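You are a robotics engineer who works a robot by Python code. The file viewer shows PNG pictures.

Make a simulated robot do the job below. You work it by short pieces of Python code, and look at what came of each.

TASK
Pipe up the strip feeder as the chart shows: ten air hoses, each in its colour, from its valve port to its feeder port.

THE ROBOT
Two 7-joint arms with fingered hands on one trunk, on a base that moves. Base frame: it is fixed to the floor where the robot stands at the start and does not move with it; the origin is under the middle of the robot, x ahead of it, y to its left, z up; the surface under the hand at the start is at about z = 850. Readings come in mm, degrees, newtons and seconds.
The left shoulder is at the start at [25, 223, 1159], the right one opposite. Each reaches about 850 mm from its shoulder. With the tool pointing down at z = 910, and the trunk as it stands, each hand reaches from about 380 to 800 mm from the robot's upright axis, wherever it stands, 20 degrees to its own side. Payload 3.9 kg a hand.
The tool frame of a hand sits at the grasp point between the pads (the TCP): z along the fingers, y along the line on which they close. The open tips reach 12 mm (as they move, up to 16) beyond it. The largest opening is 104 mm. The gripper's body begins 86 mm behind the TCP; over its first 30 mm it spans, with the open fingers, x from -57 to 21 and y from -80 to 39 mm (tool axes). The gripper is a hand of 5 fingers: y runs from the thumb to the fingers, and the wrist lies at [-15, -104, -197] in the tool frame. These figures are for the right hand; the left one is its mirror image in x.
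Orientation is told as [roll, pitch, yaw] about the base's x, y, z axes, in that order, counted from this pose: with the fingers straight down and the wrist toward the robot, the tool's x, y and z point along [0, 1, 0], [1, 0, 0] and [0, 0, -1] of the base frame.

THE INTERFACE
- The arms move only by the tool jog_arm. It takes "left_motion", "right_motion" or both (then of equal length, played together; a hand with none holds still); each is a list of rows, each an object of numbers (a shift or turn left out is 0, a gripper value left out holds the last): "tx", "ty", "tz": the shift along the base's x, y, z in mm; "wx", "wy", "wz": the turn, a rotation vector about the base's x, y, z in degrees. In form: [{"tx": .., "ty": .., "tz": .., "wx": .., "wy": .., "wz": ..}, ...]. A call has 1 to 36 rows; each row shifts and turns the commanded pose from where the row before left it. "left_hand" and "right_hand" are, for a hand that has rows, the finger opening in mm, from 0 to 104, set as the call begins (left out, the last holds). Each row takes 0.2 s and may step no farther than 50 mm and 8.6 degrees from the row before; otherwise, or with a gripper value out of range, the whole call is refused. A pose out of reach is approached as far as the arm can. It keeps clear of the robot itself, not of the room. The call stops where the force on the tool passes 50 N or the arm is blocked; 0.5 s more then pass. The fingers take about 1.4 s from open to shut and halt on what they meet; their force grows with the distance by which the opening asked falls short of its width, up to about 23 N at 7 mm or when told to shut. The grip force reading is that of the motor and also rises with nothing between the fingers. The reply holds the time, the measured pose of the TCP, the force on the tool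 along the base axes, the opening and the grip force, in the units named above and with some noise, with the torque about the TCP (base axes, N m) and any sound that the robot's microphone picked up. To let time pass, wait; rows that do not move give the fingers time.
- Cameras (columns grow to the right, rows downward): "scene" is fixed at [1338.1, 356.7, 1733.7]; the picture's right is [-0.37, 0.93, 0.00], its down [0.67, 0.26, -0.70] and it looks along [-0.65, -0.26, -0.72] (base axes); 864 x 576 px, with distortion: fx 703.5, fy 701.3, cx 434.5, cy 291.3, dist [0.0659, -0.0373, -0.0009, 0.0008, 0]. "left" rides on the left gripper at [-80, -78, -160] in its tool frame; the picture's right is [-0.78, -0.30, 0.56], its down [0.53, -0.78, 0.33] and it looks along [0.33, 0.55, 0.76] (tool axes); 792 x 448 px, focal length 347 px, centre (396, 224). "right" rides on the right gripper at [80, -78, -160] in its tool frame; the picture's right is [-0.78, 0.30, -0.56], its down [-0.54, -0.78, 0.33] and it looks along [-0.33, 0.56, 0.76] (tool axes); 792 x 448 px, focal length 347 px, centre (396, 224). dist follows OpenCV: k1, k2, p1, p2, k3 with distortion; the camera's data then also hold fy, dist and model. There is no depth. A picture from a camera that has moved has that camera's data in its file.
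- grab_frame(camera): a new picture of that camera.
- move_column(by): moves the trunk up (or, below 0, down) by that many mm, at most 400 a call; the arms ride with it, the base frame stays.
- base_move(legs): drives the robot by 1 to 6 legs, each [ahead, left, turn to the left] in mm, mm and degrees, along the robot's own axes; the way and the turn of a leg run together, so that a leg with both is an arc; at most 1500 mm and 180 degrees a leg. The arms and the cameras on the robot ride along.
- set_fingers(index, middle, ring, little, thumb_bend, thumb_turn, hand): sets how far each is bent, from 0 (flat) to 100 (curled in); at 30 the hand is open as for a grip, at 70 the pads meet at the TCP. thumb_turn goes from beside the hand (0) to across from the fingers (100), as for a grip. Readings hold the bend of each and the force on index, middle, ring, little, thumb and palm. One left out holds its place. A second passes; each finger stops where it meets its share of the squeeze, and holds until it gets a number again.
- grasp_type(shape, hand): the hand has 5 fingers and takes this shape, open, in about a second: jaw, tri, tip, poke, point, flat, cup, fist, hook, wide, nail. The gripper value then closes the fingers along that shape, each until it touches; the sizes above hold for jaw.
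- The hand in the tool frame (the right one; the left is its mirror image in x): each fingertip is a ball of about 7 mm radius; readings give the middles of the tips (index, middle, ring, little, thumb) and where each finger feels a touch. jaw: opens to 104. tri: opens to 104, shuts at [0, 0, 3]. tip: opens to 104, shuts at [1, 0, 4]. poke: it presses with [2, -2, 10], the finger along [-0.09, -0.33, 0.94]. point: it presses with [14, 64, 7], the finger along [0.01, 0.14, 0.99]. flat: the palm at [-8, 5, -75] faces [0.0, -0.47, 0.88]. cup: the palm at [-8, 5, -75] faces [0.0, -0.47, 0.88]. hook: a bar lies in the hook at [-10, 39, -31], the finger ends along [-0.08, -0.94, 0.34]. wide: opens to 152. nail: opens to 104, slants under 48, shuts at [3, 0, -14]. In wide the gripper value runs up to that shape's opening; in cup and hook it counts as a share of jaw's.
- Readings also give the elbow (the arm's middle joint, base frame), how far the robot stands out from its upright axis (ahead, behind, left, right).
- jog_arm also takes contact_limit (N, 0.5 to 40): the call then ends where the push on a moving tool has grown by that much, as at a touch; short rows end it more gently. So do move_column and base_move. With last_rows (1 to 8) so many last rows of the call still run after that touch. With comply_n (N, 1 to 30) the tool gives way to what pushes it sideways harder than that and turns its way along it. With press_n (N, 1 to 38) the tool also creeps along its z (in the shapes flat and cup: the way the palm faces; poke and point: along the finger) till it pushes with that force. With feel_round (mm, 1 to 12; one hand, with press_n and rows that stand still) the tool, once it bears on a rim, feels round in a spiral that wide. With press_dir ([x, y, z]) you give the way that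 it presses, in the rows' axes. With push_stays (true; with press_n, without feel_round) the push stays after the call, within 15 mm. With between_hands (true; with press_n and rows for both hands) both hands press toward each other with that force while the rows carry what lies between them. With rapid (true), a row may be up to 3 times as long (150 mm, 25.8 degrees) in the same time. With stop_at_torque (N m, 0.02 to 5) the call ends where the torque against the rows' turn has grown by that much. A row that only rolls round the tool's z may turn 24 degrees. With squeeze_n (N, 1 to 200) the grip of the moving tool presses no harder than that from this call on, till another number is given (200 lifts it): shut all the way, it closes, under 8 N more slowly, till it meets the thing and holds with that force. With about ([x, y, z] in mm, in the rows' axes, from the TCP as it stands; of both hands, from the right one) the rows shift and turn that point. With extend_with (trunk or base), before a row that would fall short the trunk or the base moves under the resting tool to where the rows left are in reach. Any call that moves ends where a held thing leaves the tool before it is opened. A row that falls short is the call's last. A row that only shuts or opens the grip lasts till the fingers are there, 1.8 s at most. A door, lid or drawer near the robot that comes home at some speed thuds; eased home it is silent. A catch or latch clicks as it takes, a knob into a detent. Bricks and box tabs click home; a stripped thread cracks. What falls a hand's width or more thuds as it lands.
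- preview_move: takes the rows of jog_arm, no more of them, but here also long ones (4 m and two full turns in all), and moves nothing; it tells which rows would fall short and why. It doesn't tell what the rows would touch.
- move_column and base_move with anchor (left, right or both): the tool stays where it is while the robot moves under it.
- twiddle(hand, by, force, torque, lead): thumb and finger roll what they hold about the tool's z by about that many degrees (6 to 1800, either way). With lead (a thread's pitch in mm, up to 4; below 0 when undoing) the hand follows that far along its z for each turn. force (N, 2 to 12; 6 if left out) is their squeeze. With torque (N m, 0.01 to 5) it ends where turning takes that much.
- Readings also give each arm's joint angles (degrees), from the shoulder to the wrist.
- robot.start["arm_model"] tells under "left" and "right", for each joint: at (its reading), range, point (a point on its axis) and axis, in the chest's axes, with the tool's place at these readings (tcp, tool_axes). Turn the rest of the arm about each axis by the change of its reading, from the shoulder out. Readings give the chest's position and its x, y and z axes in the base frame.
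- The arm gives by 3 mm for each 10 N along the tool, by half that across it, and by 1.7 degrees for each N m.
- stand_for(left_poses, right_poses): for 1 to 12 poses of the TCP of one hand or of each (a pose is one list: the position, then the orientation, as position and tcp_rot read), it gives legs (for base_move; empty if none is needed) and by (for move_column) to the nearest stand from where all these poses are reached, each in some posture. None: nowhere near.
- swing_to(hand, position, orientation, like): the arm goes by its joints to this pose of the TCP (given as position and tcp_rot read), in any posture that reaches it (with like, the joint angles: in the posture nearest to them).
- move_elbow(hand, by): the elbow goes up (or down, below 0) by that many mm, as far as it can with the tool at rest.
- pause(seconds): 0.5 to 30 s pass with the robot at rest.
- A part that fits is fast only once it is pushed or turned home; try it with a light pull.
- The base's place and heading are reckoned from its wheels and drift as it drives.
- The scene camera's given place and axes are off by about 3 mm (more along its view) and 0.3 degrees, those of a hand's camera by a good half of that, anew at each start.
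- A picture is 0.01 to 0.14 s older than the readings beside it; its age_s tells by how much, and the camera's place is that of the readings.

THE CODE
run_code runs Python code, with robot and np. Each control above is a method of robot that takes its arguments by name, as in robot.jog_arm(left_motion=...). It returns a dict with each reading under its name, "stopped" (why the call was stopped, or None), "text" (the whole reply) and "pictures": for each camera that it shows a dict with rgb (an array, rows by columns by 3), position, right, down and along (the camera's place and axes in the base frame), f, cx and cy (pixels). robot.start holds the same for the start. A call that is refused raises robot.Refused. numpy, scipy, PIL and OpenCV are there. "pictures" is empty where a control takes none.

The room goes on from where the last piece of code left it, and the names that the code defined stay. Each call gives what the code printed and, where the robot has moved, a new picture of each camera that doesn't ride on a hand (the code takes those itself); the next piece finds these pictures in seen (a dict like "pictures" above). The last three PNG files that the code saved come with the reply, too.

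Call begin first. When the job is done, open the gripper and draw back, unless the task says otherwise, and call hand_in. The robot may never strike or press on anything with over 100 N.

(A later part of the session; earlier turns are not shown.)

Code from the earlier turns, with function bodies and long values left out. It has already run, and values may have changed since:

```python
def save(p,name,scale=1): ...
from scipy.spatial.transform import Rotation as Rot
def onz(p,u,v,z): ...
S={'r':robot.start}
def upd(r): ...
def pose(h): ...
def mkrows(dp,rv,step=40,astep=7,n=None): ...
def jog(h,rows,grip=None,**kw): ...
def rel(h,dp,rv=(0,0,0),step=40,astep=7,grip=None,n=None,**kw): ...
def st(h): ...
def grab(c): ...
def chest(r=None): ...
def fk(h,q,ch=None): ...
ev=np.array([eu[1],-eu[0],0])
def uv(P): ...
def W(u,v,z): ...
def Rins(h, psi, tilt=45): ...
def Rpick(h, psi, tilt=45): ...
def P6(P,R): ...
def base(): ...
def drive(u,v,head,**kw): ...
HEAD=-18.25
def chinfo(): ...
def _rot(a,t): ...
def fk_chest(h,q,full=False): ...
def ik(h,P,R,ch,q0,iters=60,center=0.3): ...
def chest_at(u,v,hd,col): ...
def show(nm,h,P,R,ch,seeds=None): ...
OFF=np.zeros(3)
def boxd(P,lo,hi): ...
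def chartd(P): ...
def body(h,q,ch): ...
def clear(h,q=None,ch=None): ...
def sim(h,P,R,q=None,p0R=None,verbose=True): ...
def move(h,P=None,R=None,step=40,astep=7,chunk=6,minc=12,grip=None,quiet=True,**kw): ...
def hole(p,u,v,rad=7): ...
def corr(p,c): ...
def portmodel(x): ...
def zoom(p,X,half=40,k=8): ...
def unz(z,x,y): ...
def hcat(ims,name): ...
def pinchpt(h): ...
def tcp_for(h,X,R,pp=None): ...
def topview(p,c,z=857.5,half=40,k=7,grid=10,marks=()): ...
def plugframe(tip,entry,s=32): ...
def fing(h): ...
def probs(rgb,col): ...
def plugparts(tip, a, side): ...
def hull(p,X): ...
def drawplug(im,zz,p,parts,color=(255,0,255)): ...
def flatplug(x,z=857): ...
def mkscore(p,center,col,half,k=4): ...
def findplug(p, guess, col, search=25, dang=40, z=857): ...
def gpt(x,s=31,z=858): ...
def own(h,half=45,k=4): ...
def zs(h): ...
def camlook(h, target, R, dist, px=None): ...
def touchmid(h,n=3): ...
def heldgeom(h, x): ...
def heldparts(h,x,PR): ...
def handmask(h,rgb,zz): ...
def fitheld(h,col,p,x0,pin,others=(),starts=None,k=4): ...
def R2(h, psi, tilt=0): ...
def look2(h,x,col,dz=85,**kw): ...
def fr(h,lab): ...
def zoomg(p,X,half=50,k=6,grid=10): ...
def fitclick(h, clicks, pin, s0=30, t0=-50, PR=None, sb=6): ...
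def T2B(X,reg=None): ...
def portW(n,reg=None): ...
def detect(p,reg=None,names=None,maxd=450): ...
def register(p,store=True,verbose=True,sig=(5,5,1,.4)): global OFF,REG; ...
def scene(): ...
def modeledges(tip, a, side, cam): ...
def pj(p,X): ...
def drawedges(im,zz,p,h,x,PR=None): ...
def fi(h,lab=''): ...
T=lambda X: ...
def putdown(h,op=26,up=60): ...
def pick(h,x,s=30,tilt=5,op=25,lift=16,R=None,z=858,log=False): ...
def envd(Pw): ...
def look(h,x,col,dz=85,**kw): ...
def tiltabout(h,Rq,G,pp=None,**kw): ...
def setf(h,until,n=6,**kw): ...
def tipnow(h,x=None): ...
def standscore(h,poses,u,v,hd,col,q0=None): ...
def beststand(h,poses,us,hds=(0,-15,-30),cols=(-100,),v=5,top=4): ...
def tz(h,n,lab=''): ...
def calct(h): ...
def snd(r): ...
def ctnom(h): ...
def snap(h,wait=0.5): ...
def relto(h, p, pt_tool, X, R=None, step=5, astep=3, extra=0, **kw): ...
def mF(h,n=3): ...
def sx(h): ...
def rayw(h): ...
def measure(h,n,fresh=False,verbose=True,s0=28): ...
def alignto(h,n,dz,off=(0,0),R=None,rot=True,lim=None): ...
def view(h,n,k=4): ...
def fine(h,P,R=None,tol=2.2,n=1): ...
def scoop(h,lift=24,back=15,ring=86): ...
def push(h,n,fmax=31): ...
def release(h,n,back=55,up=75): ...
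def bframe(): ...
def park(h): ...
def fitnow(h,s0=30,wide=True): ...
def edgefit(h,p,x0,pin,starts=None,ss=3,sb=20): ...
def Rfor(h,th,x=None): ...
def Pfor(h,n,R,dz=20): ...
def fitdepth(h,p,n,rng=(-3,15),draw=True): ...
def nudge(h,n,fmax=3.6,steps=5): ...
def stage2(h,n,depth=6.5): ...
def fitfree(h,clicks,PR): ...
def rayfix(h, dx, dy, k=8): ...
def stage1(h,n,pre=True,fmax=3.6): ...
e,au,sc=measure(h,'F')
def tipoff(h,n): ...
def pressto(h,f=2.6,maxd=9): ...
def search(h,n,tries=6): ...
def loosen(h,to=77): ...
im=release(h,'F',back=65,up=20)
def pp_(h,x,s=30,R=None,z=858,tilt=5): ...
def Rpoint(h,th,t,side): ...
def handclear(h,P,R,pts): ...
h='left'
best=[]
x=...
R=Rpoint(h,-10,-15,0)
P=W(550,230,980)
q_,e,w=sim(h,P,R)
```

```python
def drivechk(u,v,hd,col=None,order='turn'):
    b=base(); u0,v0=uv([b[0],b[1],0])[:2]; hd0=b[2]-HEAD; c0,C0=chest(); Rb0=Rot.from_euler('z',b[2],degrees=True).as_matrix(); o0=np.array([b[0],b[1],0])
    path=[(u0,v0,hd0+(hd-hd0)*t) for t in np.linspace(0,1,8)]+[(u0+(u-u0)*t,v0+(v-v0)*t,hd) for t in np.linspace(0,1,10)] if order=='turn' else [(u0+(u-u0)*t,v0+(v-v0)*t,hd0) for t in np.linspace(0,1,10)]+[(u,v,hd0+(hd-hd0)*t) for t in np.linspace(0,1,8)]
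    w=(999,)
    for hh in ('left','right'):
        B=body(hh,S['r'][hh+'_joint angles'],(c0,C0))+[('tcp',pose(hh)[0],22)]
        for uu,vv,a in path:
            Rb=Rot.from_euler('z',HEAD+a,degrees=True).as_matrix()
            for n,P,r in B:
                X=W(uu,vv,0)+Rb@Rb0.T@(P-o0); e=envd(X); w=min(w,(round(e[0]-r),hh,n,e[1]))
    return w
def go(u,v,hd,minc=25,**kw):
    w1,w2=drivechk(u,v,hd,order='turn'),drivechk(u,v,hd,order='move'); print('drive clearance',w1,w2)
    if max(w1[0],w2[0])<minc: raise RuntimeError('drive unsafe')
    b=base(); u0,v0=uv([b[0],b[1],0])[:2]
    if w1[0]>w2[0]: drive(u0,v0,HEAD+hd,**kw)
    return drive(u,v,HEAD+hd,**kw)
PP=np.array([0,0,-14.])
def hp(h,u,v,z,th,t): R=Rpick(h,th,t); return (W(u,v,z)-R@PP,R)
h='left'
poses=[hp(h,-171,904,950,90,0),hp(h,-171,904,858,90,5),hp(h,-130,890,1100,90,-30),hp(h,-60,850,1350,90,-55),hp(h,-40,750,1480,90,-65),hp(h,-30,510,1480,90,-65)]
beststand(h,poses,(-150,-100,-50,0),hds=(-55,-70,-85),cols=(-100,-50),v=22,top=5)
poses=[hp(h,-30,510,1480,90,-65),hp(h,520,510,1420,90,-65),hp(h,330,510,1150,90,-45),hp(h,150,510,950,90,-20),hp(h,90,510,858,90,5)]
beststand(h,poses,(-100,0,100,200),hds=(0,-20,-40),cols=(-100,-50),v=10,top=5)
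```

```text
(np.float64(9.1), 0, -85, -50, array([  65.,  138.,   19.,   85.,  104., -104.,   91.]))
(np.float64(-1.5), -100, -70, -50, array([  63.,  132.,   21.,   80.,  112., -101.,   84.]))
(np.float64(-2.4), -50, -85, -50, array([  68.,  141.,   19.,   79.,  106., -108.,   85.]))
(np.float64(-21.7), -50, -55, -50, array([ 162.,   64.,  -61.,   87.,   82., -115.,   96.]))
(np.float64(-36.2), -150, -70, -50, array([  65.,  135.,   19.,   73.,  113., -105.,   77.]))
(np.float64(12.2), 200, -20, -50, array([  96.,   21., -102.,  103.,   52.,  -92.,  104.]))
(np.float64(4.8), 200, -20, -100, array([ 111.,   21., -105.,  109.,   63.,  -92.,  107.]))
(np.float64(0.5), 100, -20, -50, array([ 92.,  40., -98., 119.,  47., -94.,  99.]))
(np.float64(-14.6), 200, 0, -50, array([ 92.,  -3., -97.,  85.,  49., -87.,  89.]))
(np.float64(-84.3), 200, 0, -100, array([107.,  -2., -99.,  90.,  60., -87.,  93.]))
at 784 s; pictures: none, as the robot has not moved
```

```python
h='left'
P,R=pose(h); move(h,P+[0,0,150]+ev*60,Rpoint(h,30,0,0)); park(h); P,R=pose(h); move(h,P+[0,0,70]-ev*50,R)
go(-70,20,-70)
x,sc,im=look2(h,(-205,900,-90),'yellow'); print(x,sc); im.save('a.png'); save(S['lastp'],'b.png'); st(h); print(clear(h))
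```

```text
drive clearance (61, 'left', 'upper', 'chart') (61, 'left', 'upper', 'chart')
base u,v [-69.3  15.8] head -87.1
sim err 27 marg 0 (39, 'fore', 'chart') [105.  82. -75.  49.  56. -75.  34.]
left t 803.9 pos [530.3, -403.0, 1117.5] rot [-0.2, -0.5, -56.2] F [-0.4, 0.2, -0.5] T [0.01, -0.02, 0.02] w 26.8 gf 0.1 ff [0.1, 0.0, 0.0, 0.0, 0.0, 0.0] q [161.5, 86.5, -98.6, 104.4, 78.1, -113.4, 37.7]
Traceback (most recent call last):
  File "code111", line 4, in <module>
    x,sc,im=look2(h,(-205,900,-90),'yellow'); print(x,sc); im.save('a.png'); save(S['lastp'],'b.png'); st(h); print(clear(h))
            ~~~~~^^^^^^^^^^^^^^^^^^^^^^^^^^^
  File "code32", line 7, in look2
    P=G+R@np.array([25*(1 if h=='left' else -1),25,0])+[0,0,dz]; sim(h,P,R); move(h,P,R)
                                                                             ~~~~^^^^^^^
  File "code14", line 38, in move
    if e>8 or ea>3: st(h); raise RuntimeError('fell short %.0f mm %.1f deg'%(e,ea))
                           ^^^^^^^^^^^^^^^^^^^^^^^^^^^^^^^^^^^^^^^^^^^^^^^^^^^^^^^^
RuntimeError: fell short 349 mm 38.0 deg
at 804 s; pictures: scene
```

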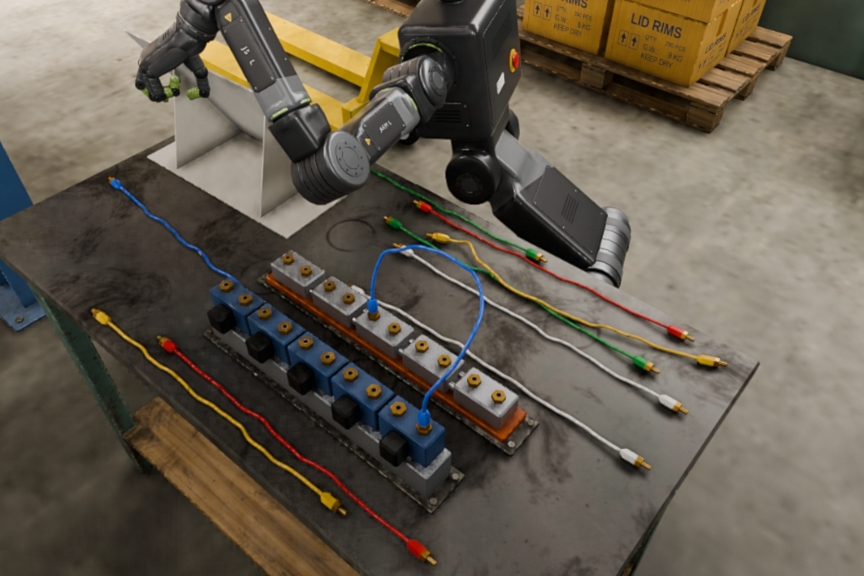

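```python
print(S['r']['text'][:700]); P,R=pose(h); print(uv(P),uv(np.array(S['r']['left_elbow'])),clear(h))
for n,Pb,r in body(h,S['r'][h+'_joint angles'],chest()): print(n,np.round(uv(Pb)),round(envd(Pb)[0]-r))
def prev(h,P,R):
    p0,Rc=pose(h); rows=mkrows(P-p0,Rot.from_matrix(R@Rc.T).as_rotvec(degrees=True),50,8)
    r=robot.preview_move(**{h+'_motion':rows[:36]}); return r['text']
print(prev(h,W(-120,880,980),Rpick(h,90,0)))
```

```text
clock: 803.9
left_position: [530.3, -403.0, 1117.5]
left_tcp_rot: [-0.2, -0.5, -56.2]
left_force: [-0.4, 0.2, -0.5]
left_torque: [0.01, -0.02, 0.02]
left_gripper_width: 26.8
left_gripper_force: 0.1
left_shape: nail
left_bend: [71.0, 93.0, 95.0, 96.0, 50.0, 100.0]
left_finger forces: [0.1, 0.0, 0.0, 0.0, 0.0, 0.0]
left_fingertips: [[-2.2, 20.4, -14.3], [7.9, -4.5, -47.0], [25.1, -7.4, -55.9], [36.0, -7.8, -62.3], [-2.2, -20.4, -15.1]]
left_joint angles: [161.5, 86.5, -98.6, 104.4, 78.1, -113.4, 37.7]
left_elbow: [547.8, -126.8, 1084.1]
right_position: [-274.8, -454.2, 1229.1]
right_tcp_rot: [-0.1, -0.1, -87.3]
right_force: [0.3, 0.1, 0.5]
right_torque: [0.01, -0.01, 0.01]
right_gripper_width:
[-216.6  629.8 1117.5] [  51.1  560.  1084.1] (56, 'fore', 'chart')
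upper [ -14.  341. 1057.] 103
upper [  15.  435. 1067.] 78
upper [  34.  497. 1074.] 87
elbow [  53.  559. 1080.] 99
fore [   6.  558. 1139.] 66
fore [ -42.  557. 1198.] 56
fore [ -90.  555. 1256.] 93
wrist [-138.  554. 1315.] 148
cam [-230.  516. 1279.] 136
palm [-186.  618. 1224.] 67
cuff [-163.  585. 1268.] 113
every row is in reach
left fingertips at the last pose, as now bent (base frame): [[818.0, -396.0, 995.0], [798.0, -379.0, 1028.0], [800.0, -362.0, 1037.0], [803.0, -352.0, 1043.0], [779.0, -384.0, 996.0]]
at 806 s; pictures: scene
```

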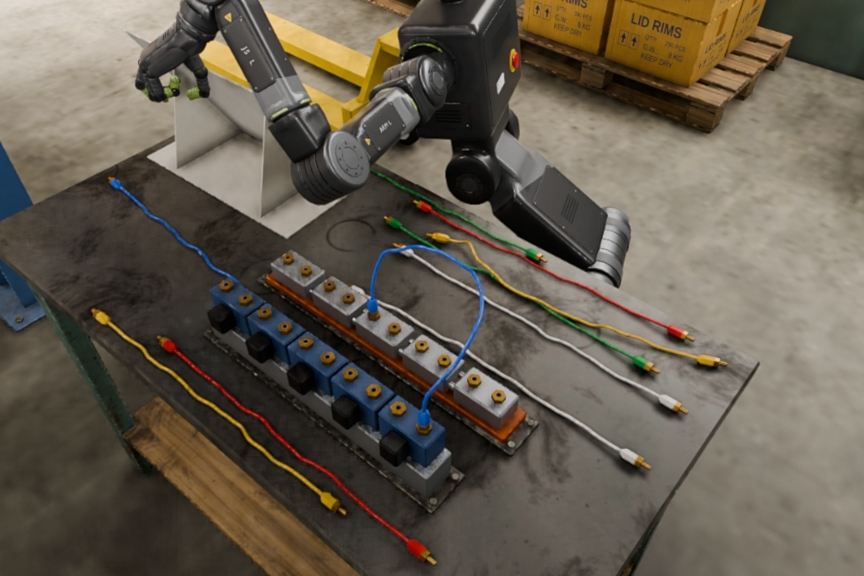

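```python
def pv(h,P,R):
    p0,Rc=pose(h); rows=mkrows(P-p0,Rot.from_matrix(R@Rc.T).as_rotvec(degrees=True),50,8)
    t=robot.preview_move(**{h+'_motion':rows[:36]})['text']; return t.startswith('every row is in reach'),t.split('\n'+h+' fingertips')[0]
def move(h,P=None,R=None,step=40,astep=7,chunk=6,minc=12,grip=None,quiet=True,check=True,**kw):
    p0,Rc=pose(h); P=p0 if P is None else np.array(P,float); R=Rc if R is None else R
    rv=Rot.from_matrix(R@Rc.T).as_rotvec(degrees=True); rows=mkrows(P-p0,rv,step,astep); n=len(rows)
    if check and (np.linalg.norm(P-p0)>70 or np.linalg.norm(rv)>20):
        ok,t=pv(h,P,R)
        if not ok: raise RuntimeError('preview: '+t)
        for s in np.linspace(0,1,12):
            X=uv(p0+(P-p0)*s)-OFF
            if chartd(X)<45: raise RuntimeError('tcp path near chart %s'%np.round(X))
    for i in range(0,n,chunk):
        r=jog(h,rows[i:i+chunk],grip,**kw)
        if r['stopped']: raise RuntimeError('stopped '+str(r['stopped']))
        c=clear(h)
        if c[0]<minc: raise RuntimeError('clearance %s'%(c,))
        s=min(i+chunk,n)/n; p1_,R1=pose(h); e=np.linalg.norm(p1_-(p0+(P-p0)*s)); ea=np.degrees(Rot.from_matrix(Rot.from_rotvec(rv*s,degrees=True).as_matrix()@Rc@R1.T).magnitude())
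        if e>9 or ea>3.5: st(h); raise RuntimeError('fell short %.0f mm %.1f deg at %.2f'%(e,ea,s))
    if not quiet: st(h); print(c)
    return r
h='left'
move(h,W(-150,760,1080),Rpick(h,75,0)); move(h,W(-150,880,960),Rpick(h,90,0)); print(clear(h))
p=snap(h); x,sc,im=findplug(p,(-205,900,-90),'yellow',search=35); print(x,sc); im.save('a.png'); save(p,'b.png'); st(h)
```

```text
(76, 'fore', 'chart')
[-200.6  898.2  -88.5] 494.8706877438205
left t 812.3 pos [790.4, -417.1, 958.0] rot [-0.6, -0.1, -17.9] F [0.2, -0.9, 0.0] T [-0.03, 0.04, -0.04] w 26.8 gf 0.0 ff [0.0, 0.0, 0.0, 0.0, 0.1, 0.0] q [138.6, 90.2, -106.7, 68.2, 55.8, -83.0, 42.8]
at 813 s; pictures: scene, a.png, b.png
```

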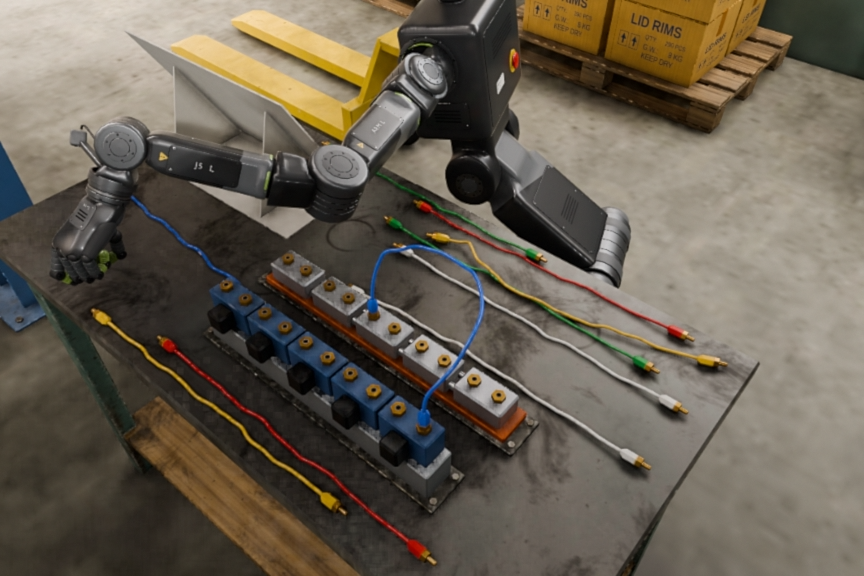

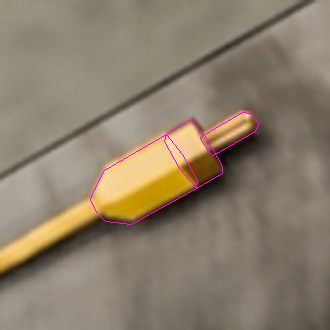

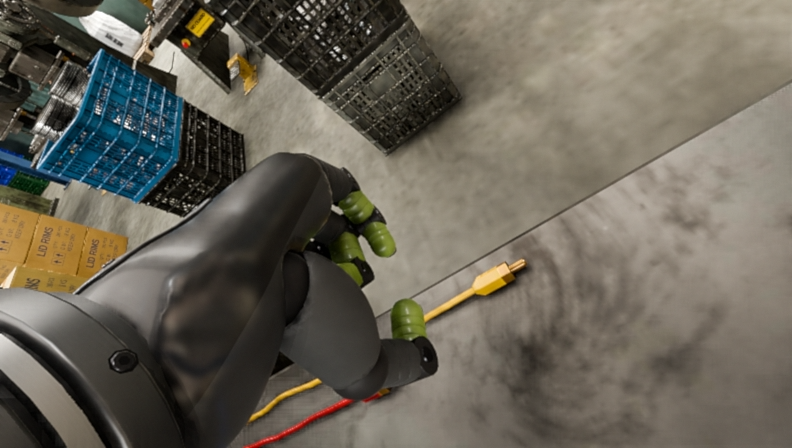

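```python
ok=pick(h,x,s=30,lift=24); print(ok,clear(h))
def pvpath(h,poses):
    p0,Rc=pose(h); rows=[]
    for P,R in poses:
        rows+=mkrows(P-p0,Rot.from_matrix(R@Rc.T).as_rotvec(degrees=True),n=3); p0,Rc=P,R
    t=robot.preview_move(**{h+'_motion':rows[:36]})['text']; return t.split('\n'+h+' fingertips')[0]
for th2 in (90,60):
    print(pvpath(h,[hp(h,-150,880,1000,90,-20),hp(h,-110,860,1150,90,-45),hp(h,-60,830,1330,th2,-65),hp(h,-40,700,1450,th2,-75),hp(h,-20,520,1470,th2,-80)]))
```

```text
idx [ -3.2   8.8 -13.5] mid [  7.7  -1.4 -59.3] thumb [ -2.8 -14.  -15. ] touch [[-2.1, 4.7, -9.5], None, None, None, [-2.0, -9.5, -11.3]] ff [20.0, 0.0, 0.0, 0.1, 21.3, 0.0] w 6.5 F [0.0, 0.4, -0.8] pos [-166.5  897.3  866.6]
True (58, 'fore', 'chart')
every row is in reach
left hand would fall short: row 8, 9, 10, 11, 12, 13, 14, 15 (row 8: joint 1 at its end (1 is at the shoulder); short by 29.0 mm and 5.0 degrees; another posture of the arm reaches the last pose; with extend_with the robot looks for a place from which the rows are in reach)
at 828 s; pictures: scene
```

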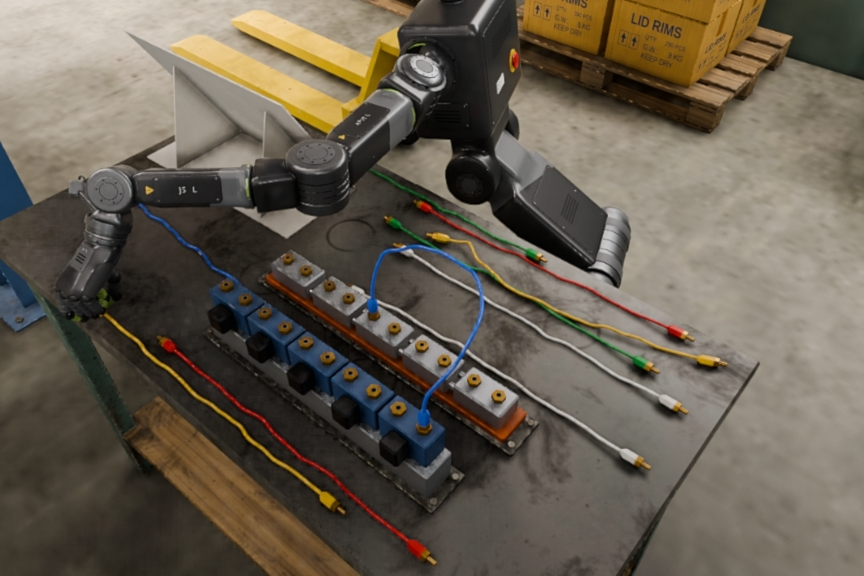

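```python
for w_ in [(-160,885,1000,90,-20),(-130,865,1150,90,-45),(-70,840,1330,90,-65)]:
    move(h,*hp(h,*w_),step=25,astep=4,check=False); fing(h); print(clear(h))
save(snap(h),'b.png')
```

```text
idx [ -3.2   8.8 -13.5] mid [  7.7  -1.4 -59.3] thumb [ -2.8 -14.  -15. ] touch [[-2.4, 5.2, -9.9], None, None, None, [-1.1, -8.2, -10.4]] ff [20.3, 0.0, 0.0, 0.1, 21.5, 0.1] w 6.5 F [1.0, -0.2, -0.6] pos [-163.6  883.9  988.5]
(75, 'elbow', 'feeder')
  idx [ -3.2   8.8 -13.5] mid [  7.7  -1.4 -59.3] thumb [ -2.8 -14.  -15. ] touch [[-2.0, 5.3, -10.3], None, None, None, [-1.5, -8.8, -10.3]] ff [20.5, 0.1, 0.0, 0.1, 21.5, 0.0] w 6.5 F [-0.1, 0.3, 0.1] pos [-141.7  864.6 1137.4]
(86, 'elbow', 'feeder')
  idx [ -3.2   8.8 -13.5] mid [  7.7  -1.4 -59.3] thumb [ -2.8 -14.  -15. ] touch [[-2.0, 6.0, -10.9], None, None, None, [-1.7, -9.3, -10.9]] ff [20.6, 0.1, 0.0, 0.0, 21.3, 0.0] w 6.7 F [0.3, -0.6, -1.4] pos [ -81.8  842.4 1324.2]
(72, 'upper', 'chart')
at 839 s; pictures: scene, b.png
```

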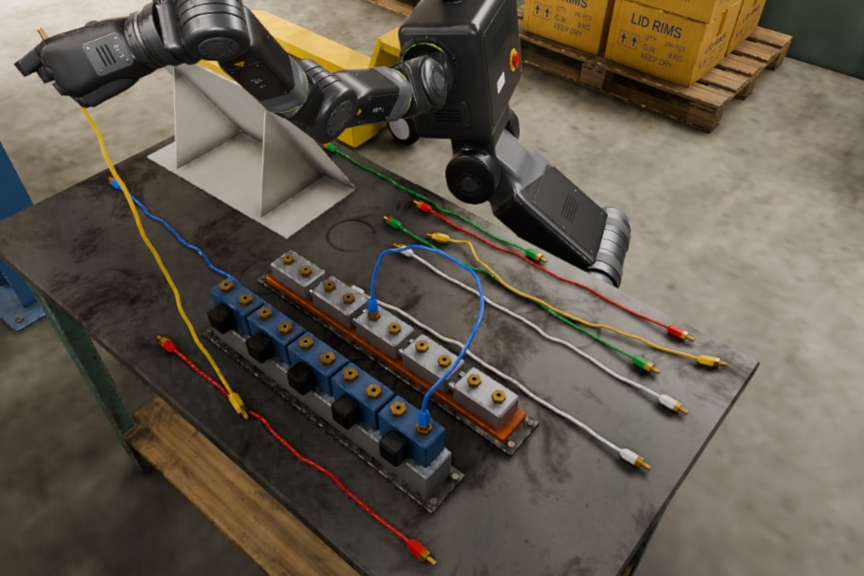

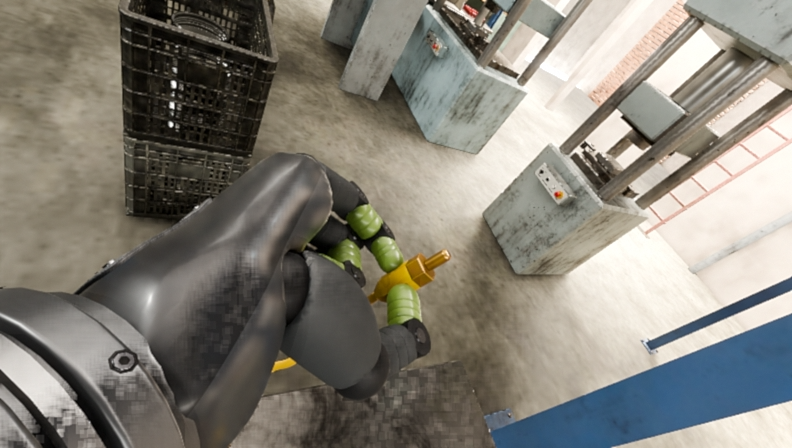

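```python
move(h,*hp(h,-70,830,1440,90,-72),step=25,astep=4,check=True)
r=upd(robot.move_column(by=100)); print(r['stopped'],uv(pose(h)[0]),r['chest position']); fing(h)
print(pvpath(h,[hp(h,-60,700,1550,90,-75),hp(h,-40,510,1550,90,-75)]))
```

```text
Traceback (most recent call last):
  File "code116", line 1, in <module>
    move(h,*hp(h,-70,830,1440,90,-72),step=25,astep=4,check=True)
    ~~~~^^^^^^^^^^^^^^^^^^^^^^^^^^^^^^^^^^^^^^^^^^^^^^^^^^^^^^^^^
  File "code113", line 9, in move
    if not ok: raise RuntimeError('preview: '+t)
               ^^^^^^^^^^^^^^^^^^^^^^^^^^^^^^^^^
RuntimeError: preview: left hand would fall short: row 1, 2, 3 (row 1: joint 1 at its end (1 is at the shoulder); short by 10.0 mm and 1.0 degrees; the last pose is in reach with the trunk moved by 150.0 mm; with extend_with the robot looks for a place from which the rows are in reach)
at 841 s; pictures: scene
```

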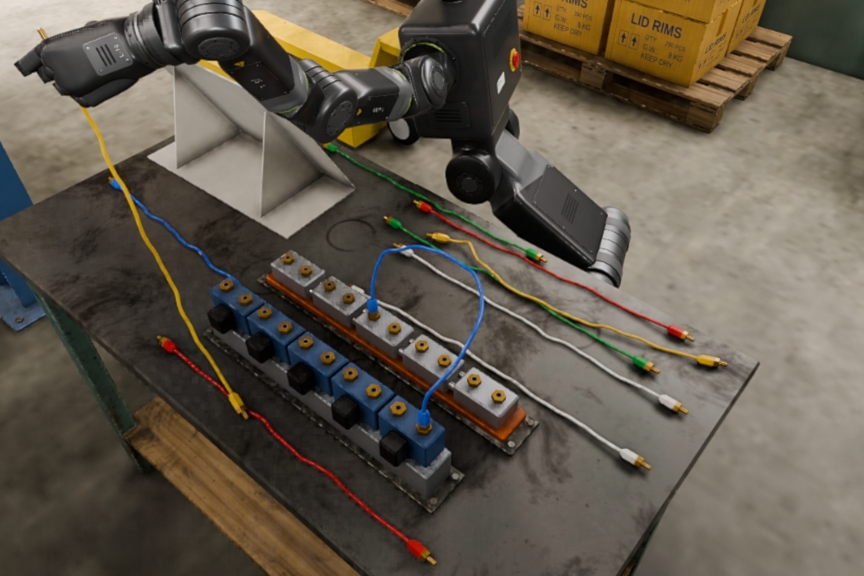

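```python
r=upd(robot.move_column(by=210)); print(r['stopped'],uv(pose(h)[0]),r['chest position'],r['trunk travel left (down, up)']); fing(h); st(h)
```

```text
None [ -81.6  842.3 1534.9] [-3.9, -42.1, 1267.8] [-382.0, 9.0]
  idx [ -3.2   8.8 -13.5] mid [  7.7  -1.4 -59.3] thumb [ -2.8 -14.  -15. ] touch [[-2.9, 5.0, -9.6], None, None, None, [-1.9, -9.8, -11.2]] ff [20.8, 0.0, 0.0, 0.1, 21.4, 0.1] w 6.7 F [0.1, -1.8, -1.0] pos [ -81.6  842.3 1534.9]
left t 846.5 pos [774.4, -341.3, 1534.9] rot [-65.1, 0.2, -18.1] F [0.1, -1.8, -1.0] T [0.01, 0.04, -0.02] w 6.7 gf 22.8 ff [20.8, 0.0, 0.0, 0.1, 21.4, 0.1] q [138.7, 61.6, -11.5, 31.7, 19.0, -94.7, 31.4]
at 847 s; pictures: scene
```

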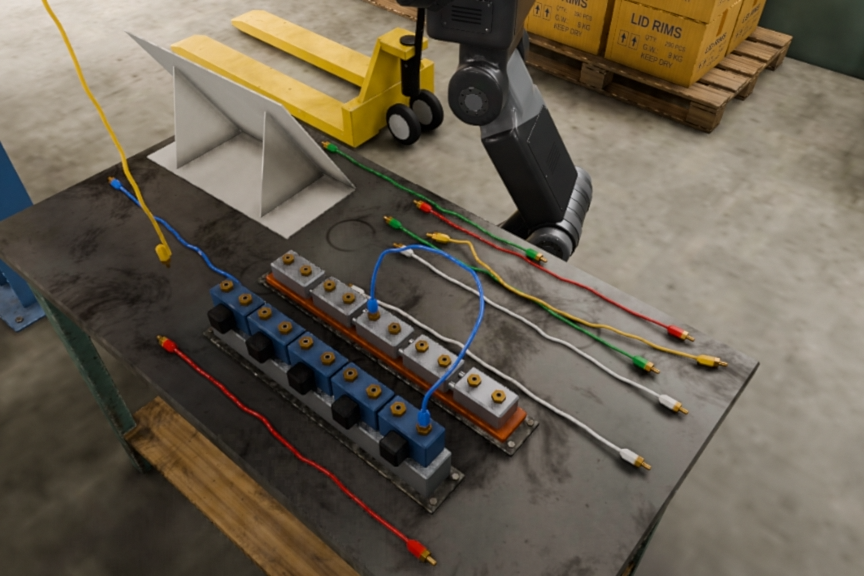

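```python
P,R=pose(h)
move(h,W(-70,560,1540),R,step=25); st(h); print(clear(h))
r=drive(-70,20,HEAD-30,anchor='left'); st(h); fing(h)
r=drive(200,15,HEAD-30); st(h); print(uv(pose(h)[0]))
```

```text
left t 853.1 pos [544.1, -254.9, 1539.2] rot [-65.7, -0.2, -18.4] F [0.4, 0.7, -0.5] T [-0.01, -0.03, 0.0] w 6.5 gf 23.1 ff [21.1, 0.1, 0.1, 0.1, 22.0, 0.1] q [159.3, 86.2, -66.2, 98.3, 74.6, -115.7, 85.7]
Traceback (most recent call last):
  File "code118", line 2, in <module>
    move(h,W(-70,560,1540),R,step=25); st(h); print(clear(h))
    ~~~~^^^^^^^^^^^^^^^^^^^^^^^^^^^^^
  File "code113", line 19, in move
    if e>9 or ea>3.5: st(h); raise RuntimeError('fell short %.0f mm %.1f deg at %.2f'%(e,ea,s))
                             ^^^^^^^^^^^^^^^^^^^^^^^^^^^^^^^^^^^^^^^^^^^^^^^^^^^^^^^^^^^^^^^^^^
RuntimeError: fell short 37 mm 0.8 deg at 1.00
at 853 s; pictures: scene
```

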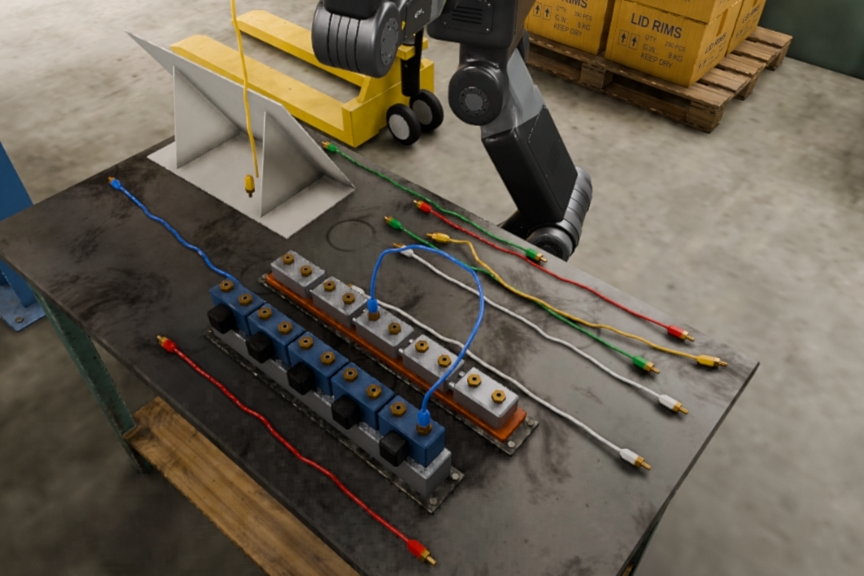

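```python
r=drive(-70,18,HEAD-35,anchor='left'); st(h); fing(h); print(uv(pose(h)[0]))
upd(robot.pause(seconds=2)); q=scene(); zoom(q,(250,170),60,5)[0].save('a.png')
```

```text
base u,v [-63.4  16.4] head -53.6
left t 861.0 pos [544.4, -258.4, 1540.0] rot [-65.7, -0.2, -18.2] F [0.4, 0.3, 0.3] T [-0.03, 0.0, 0.02] w 6.2 gf 22.2 ff [21.8, 0.1, 0.0, 0.1, 22.1, 0.0] q [141.7, 67.0, -90.3, 89.2, 96.7, -67.4, 88.2]
  idx [ -3.2   8.8 -12.6] mid [  7.7  -1.4 -59.3] thumb [ -1.7 -13.6 -15.5] touch [[-1.0, 4.8, -9.7], None, None, None, [-2.1, -10.1, -10.4]] ff [21.8, 0.1, 0.0, 0.1, 22.1, 0.0] w 6.2 F [0.4, 0.3, 0.3] pos [ -74.9  597.9 1540. ]
[ -74.9  597.9 1540. ]
at 863 s; pictures: scene, a.png
```

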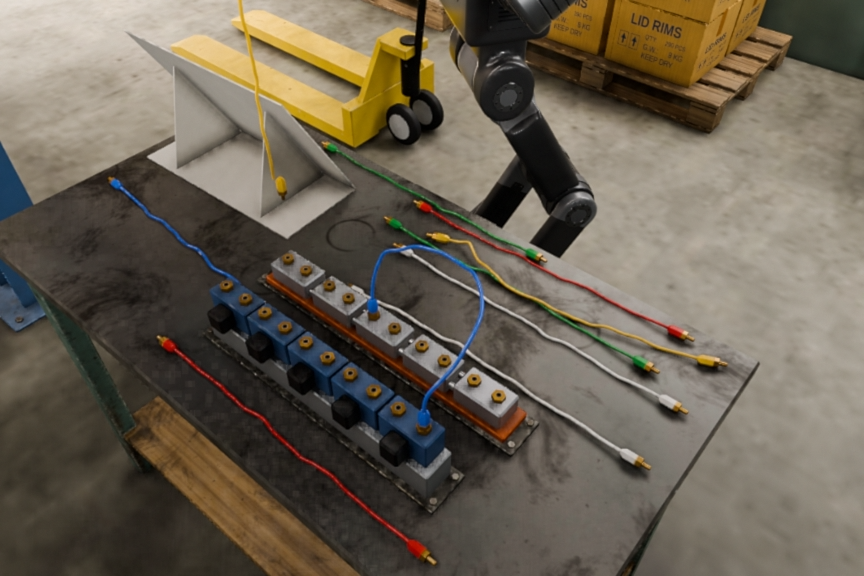

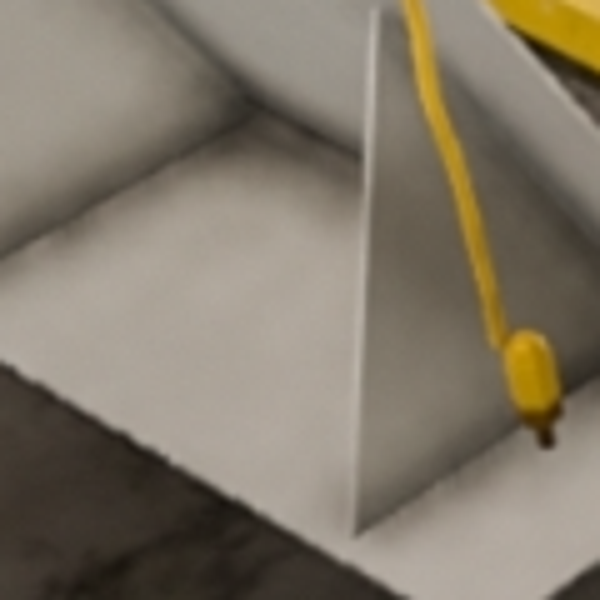

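```python
P,R=pose(h); move(h,W(-30,505,1540),R,step=15)
r=drive(220,15,HEAD-35); st(h); print(uv(pose(h)[0]))
print(pvpath(h,[hp(h,560,505,1480,90,-60),hp(h,520,505,1390,90,-60),hp(h,350,505,1250,90,-45)]))
print(pvpath(h,[hp(h,450,505,1480,90,-55),hp(h,450,505,1370,90,-55),hp(h,300,505,1250,90,-45)]))
```

```text
base u,v [210.2  11.1] head -53.7
left t 872.0 pos [555.4, 85.3, 1538.6] rot [-65.8, -0.2, -18.2] F [-0.2, -0.6, -0.7] T [0.02, -0.02, 0.0] w 6.3 gf 23.4 ff [21.4, 0.0, 0.0, 0.0, 21.3, 0.0] q [148.1, 74.9, -83.4, 104.0, 98.1, -79.0, 97.0]
[ 255.   500.7 1538.6]
every row is in reach
every row is in reach
at 872 s; pictures: scene
```

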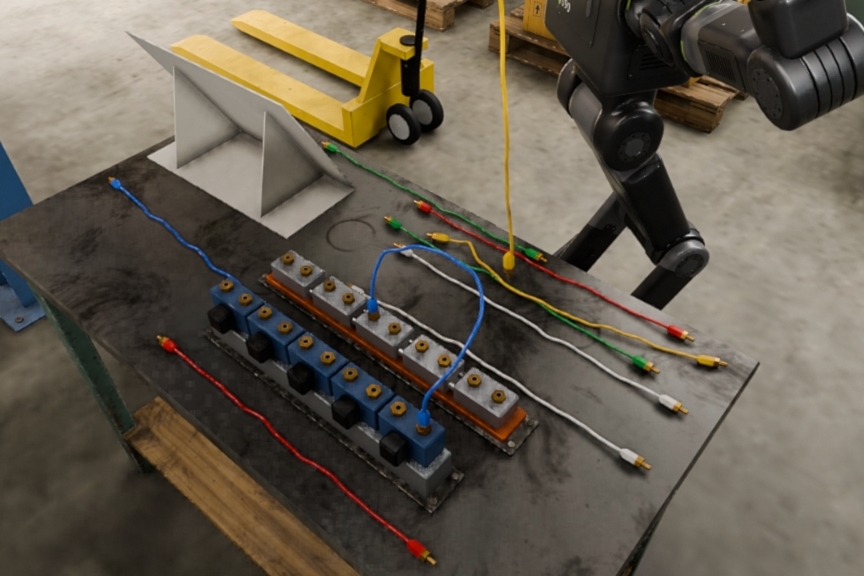

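```python
q=scene(); print(uv(onz(q,(509,274),1000)))
move(h,*hp(h,590,505,1500,90,-62),step=15,astep=3); upd(robot.pause(seconds=3))
move(h,*hp(h,590,505,1420,90,-62),step=12,astep=3); upd(robot.pause(seconds=2))
q=scene(); zoom(q,W(650,505,860),80,3)[0].save('a.png')
```

```text
Traceback (most recent call last):
  File "code121", line 1, in <module>
    q=scene(); print(uv(onz(q,(509,274),1000)))
                        ~~~^^^^^^^^^^^^^^^^^^
TypeError: onz() missing 1 required positional argument: 'z'
at 875 s; pictures: none, as the robot has not moved
```

```python
q=scene(); print(uv(onz(q,509,274,1000)))
move(h,*hp(h,590,505,1500,90,-62),step=15,astep=3); upd(robot.pause(seconds=3))
move(h,*hp(h,590,505,1420,90,-62),step=12,astep=3); upd(robot.pause(seconds=2))
q=scene(); zoom(q,W(650,505,860),80,3)[0].save('a.png')
```

```text
[ 357.2  506.6 1000. ]
at 897 s; pictures: scene, a.png
```

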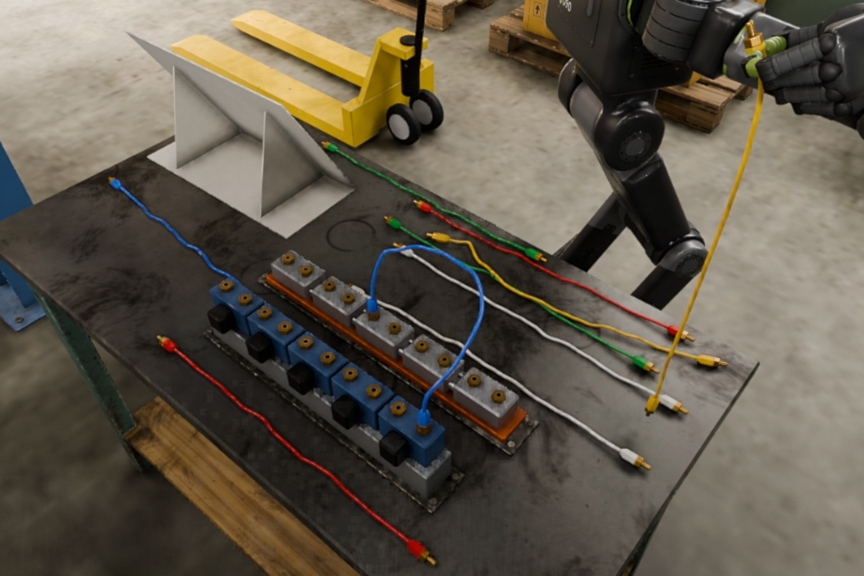

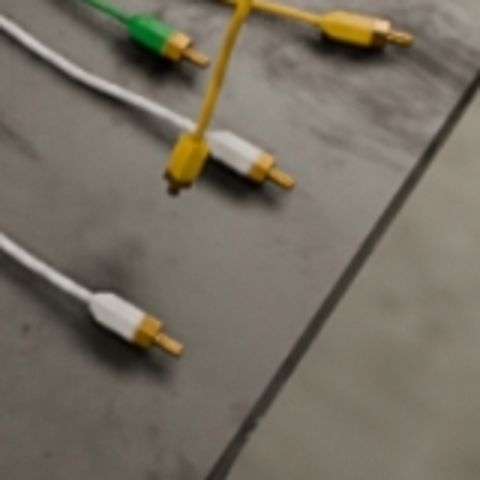

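```python
def arcpt(ph,u0=640,v0=505,L=548): return (u0-L*np.sin(np.radians(ph)),v0,857+L*np.cos(np.radians(ph)),90,-min(62,(90-ph)*0.9))
for ph in (12,24,36): move(h,*hp(h,*arcpt(ph)),step=18,astep=3,check=False)
r=upd(robot.move_column(by=-210,anchor='left')); print(r['stopped'],r['chest position']); st(h)
for ph in (48,60,72,82): move(h,*hp(h,*arcpt(ph,630)),step=18,astep=3,check=False)
fing(h)
```

```text
None [93.0, 181.2, 1055.9]
left t 909.7 pos [576.4, 131.2, 1290.3] rot [-48.7, 0.0, -18.5] F [0.4, 0.0, -0.1] T [0.04, 0.06, -0.02] w 6.3 gf 23.3 ff [21.5, 0.0, 0.1, 0.1, 21.6, 0.1] q [128.2, 69.4, -34.4, 101.3, 93.0, -115.1, 86.4]
  idx [ -4.1   9.7 -13.9] mid [  7.7  -1.4 -59.3] thumb [ -2.3 -13.1 -14.8] touch [[-0.9, 5.3, -9.0], None, None, None, [-2.5, -9.6, -11.2]] ff [21.6, 0.0, 0.0, 0.0, 21.7, 0.0] w 6.3 F [-0.2, 0.2, -0.2] pos [ 86.3 500.9 917.6]
at 922 s; pictures: scene
```

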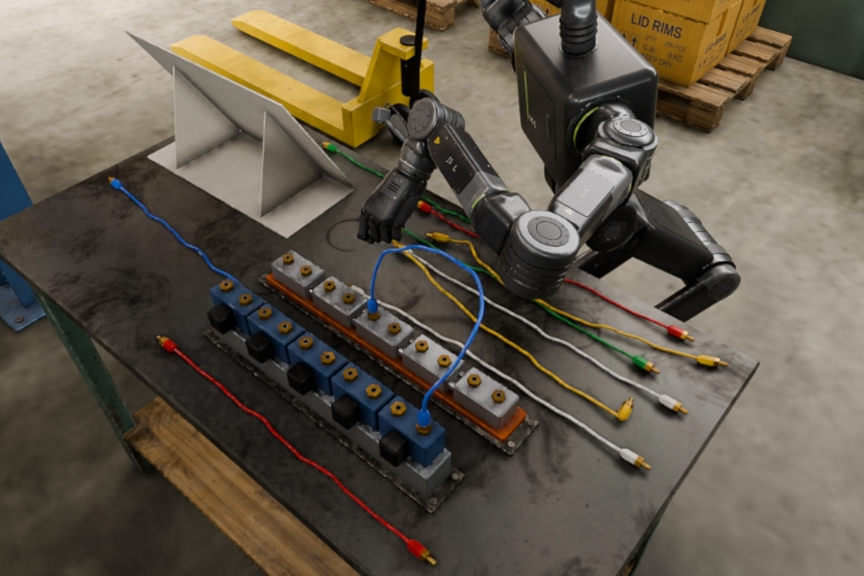

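```python
move(h,*hp(h,70,505,880,90,0),step=12,astep=3,check=False)
putdown(h,up=100)
p=snap(h); register(p,sig=(25,25,1,2)); save(p,'b.png')
q=scene(); topview(q,(80,610),853,(650,350),1.0,grid=100).save('a.png'); print(base(),uv(np.r_[base()[:2],0]))
```

```text
STOPPED: stopped in row 8 (left hand): the force on the tool changed by as much as was asked; the commanded pose now lies on the row's line, as far along as the tool got
reg [-11.3  -4.6  -0.2  -1. ] ['6', '7', '8', '9', 'J', 'K'] med res 0.04
[ 76.4 196.  -53.7] [210.1  11.2   0. ]
at 932 s; pictures: scene, b.png, a.png
```

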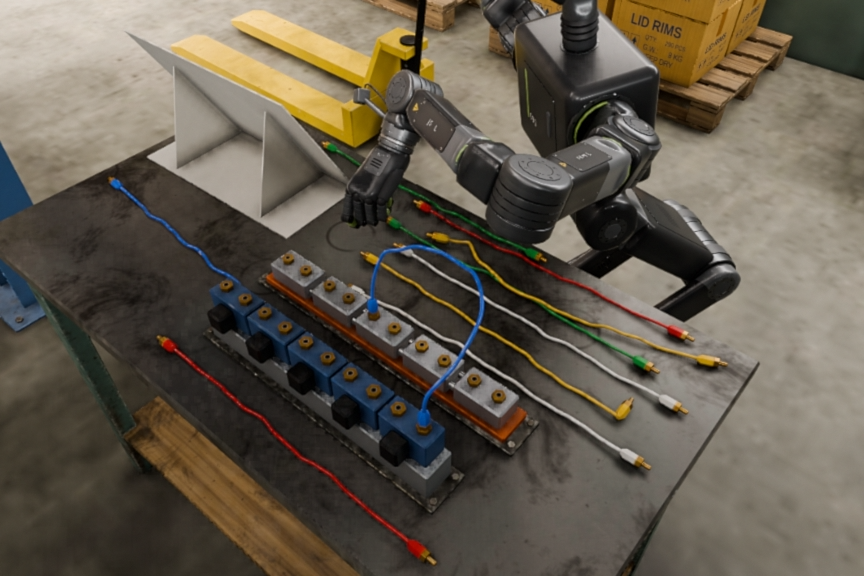

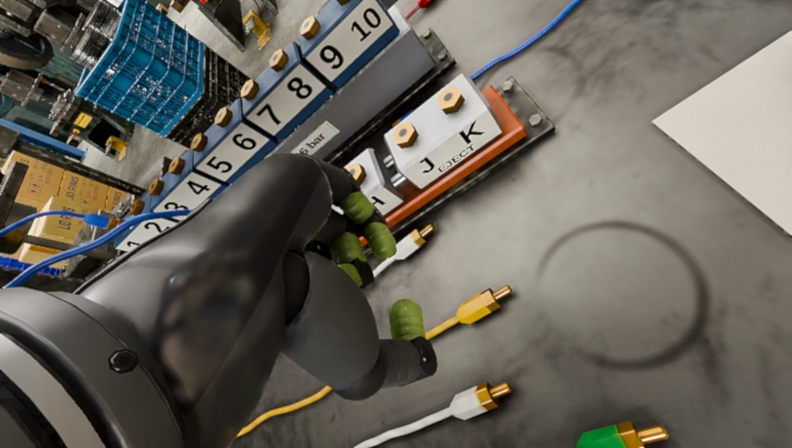

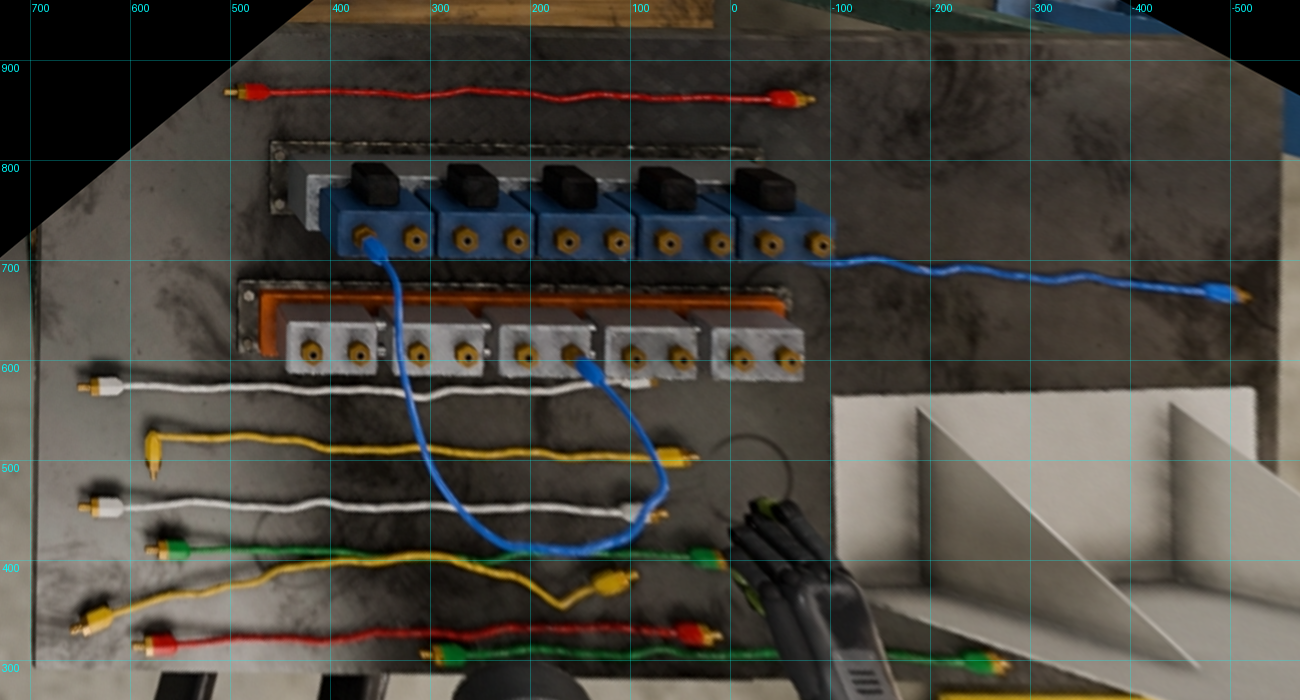

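```python
q=scene(); a=np.mean([scene()['rgb'].astype(float) for i in range(3)],0).astype(np.uint8); q['rgb']=a
hcat([zoom(q,W(575,515,855),35,6)[0],zoom(q,portW('1')+[0,0,45],35,6)[0],zoom(q,portW('F')+[0,0,45],35,6)[0]],'a.png')
```

```text
at 935 s; pictures: a.png
```

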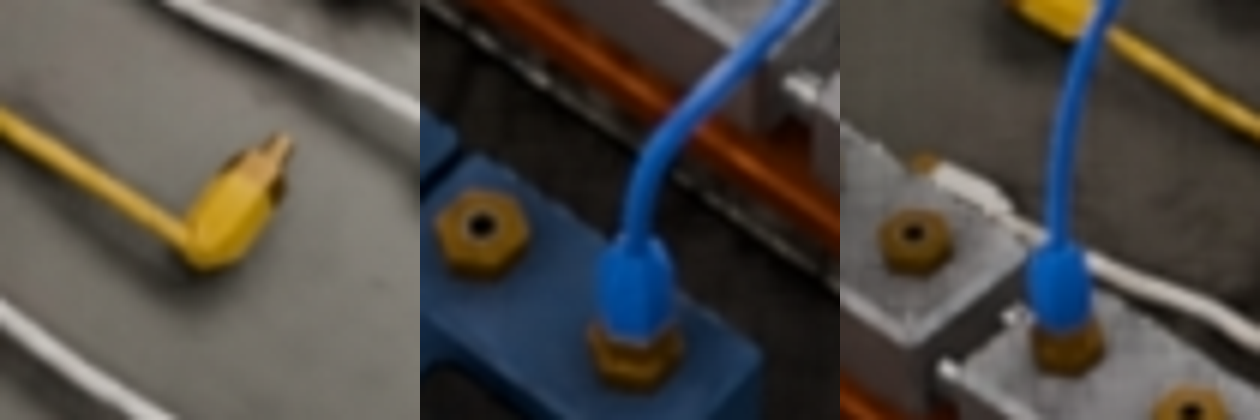

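```python
h='left'
for th,t in ((85,0),(80,-8),(90,-10)):
    poses=[hp(h,-70,700,980,th,t),hp(h,-70,700,853,th,t)]
    print(th,t); b=beststand(h,poses,(-150,-80,0,80,160),hds=(-20,-35,-50),cols=(-100,),v=12,top=3)
    ch=chest_at(b[1],12,b[2],b[3]); print([(n,round(envd(P)[0]-r),envd(P)[1]) for n,P,r in body(h,b[4],ch)][-6:])
```

```text
85 0
(np.float64(9.0), -150, -20, -100, array([ 89.,  53., -78.,  93.,  53., -73.,  58.]))
(np.float64(9.0), -150, -35, -100, array([ 81.,  78., -71., 106.,  55., -72.,  61.]))
(np.float64(9.0), -80, -20, -100, array([ 92.,  43., -81.,  88.,  52., -75.,  63.]))
[('fore', 96, 'feeder'), ('fore', 75, 'chart'), ('wrist', 18, 'chart'), ('cam', 22, 'chart'), ('palm', -14, 'feeder'), ('cuff', 30, 'feeder')]
80 -8
(np.float64(35.0), -150, -20, -100, array([ 84.,  56., -71.,  92.,  60., -65.,  51.]))
(np.float64(35.0), -80, -20, -100, array([ 87.,  47., -74.,  89.,  56., -68.,  57.]))
(np.float64(35.0), 0, -20, -100, array([ 89.,  34., -77.,  81.,  53., -69.,  62.]))
[('fore', 93, 'feeder'), ('fore', 71, 'feeder'), ('wrist', 52, 'chart'), ('cam', 21, 'chart'), ('palm', -16, 'feeder'), ('cuff', 29, 'feeder')]
90 -10
(np.float64(29.1), -150, -20, -100, array([ 85.,  56., -73.,  94.,  55., -68.,  64.]))
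(np.float64(29.1), -150, -35, -100, array([ 75.,  82., -66., 106.,  57., -65.,  69.]))
(np.float64(29.1), -80, -20, -100, array([ 88.,  46., -77.,  90.,  52., -71.,  70.]))
[('fore', 96, 'feeder'), ('fore', 73, 'feeder'), ('wrist', 41, 'chart'), ('cam', 30, 'chart'), ('palm', -18, 'feeder'), ('cuff', 27, 'feeder')]
at 935 s; pictures: none, as the robot has not moved
```

```python
h='left'
move(h,*hp(h,200,450,1100,85,-8))
go(-50,12,-25)
move(h,*hp(h,-40,690,1060,82,-8)); print(clear(h)); move(h,*hp(h,-60,700,975,82,-8)); print(clear(h))
p=snap(h); register(p,sig=(25,25,1,2)); save(p,'b.png'); topview(p,(-80,700),853,(90,60),4,grid=20).save('a.png')
```

```text
drive clearance (116, 'left', 'tcp', 'chart') (45, 'left', 'tcp', 'chart')
base u,v [211.7  16.7] head -43.5
base u,v [-42.1  12.1] head -43.7
(74, 'cam', 'chart')
(20, 'cam', 'chart')
register: only []
at 948 s; pictures: scene, b.png, a.png
```

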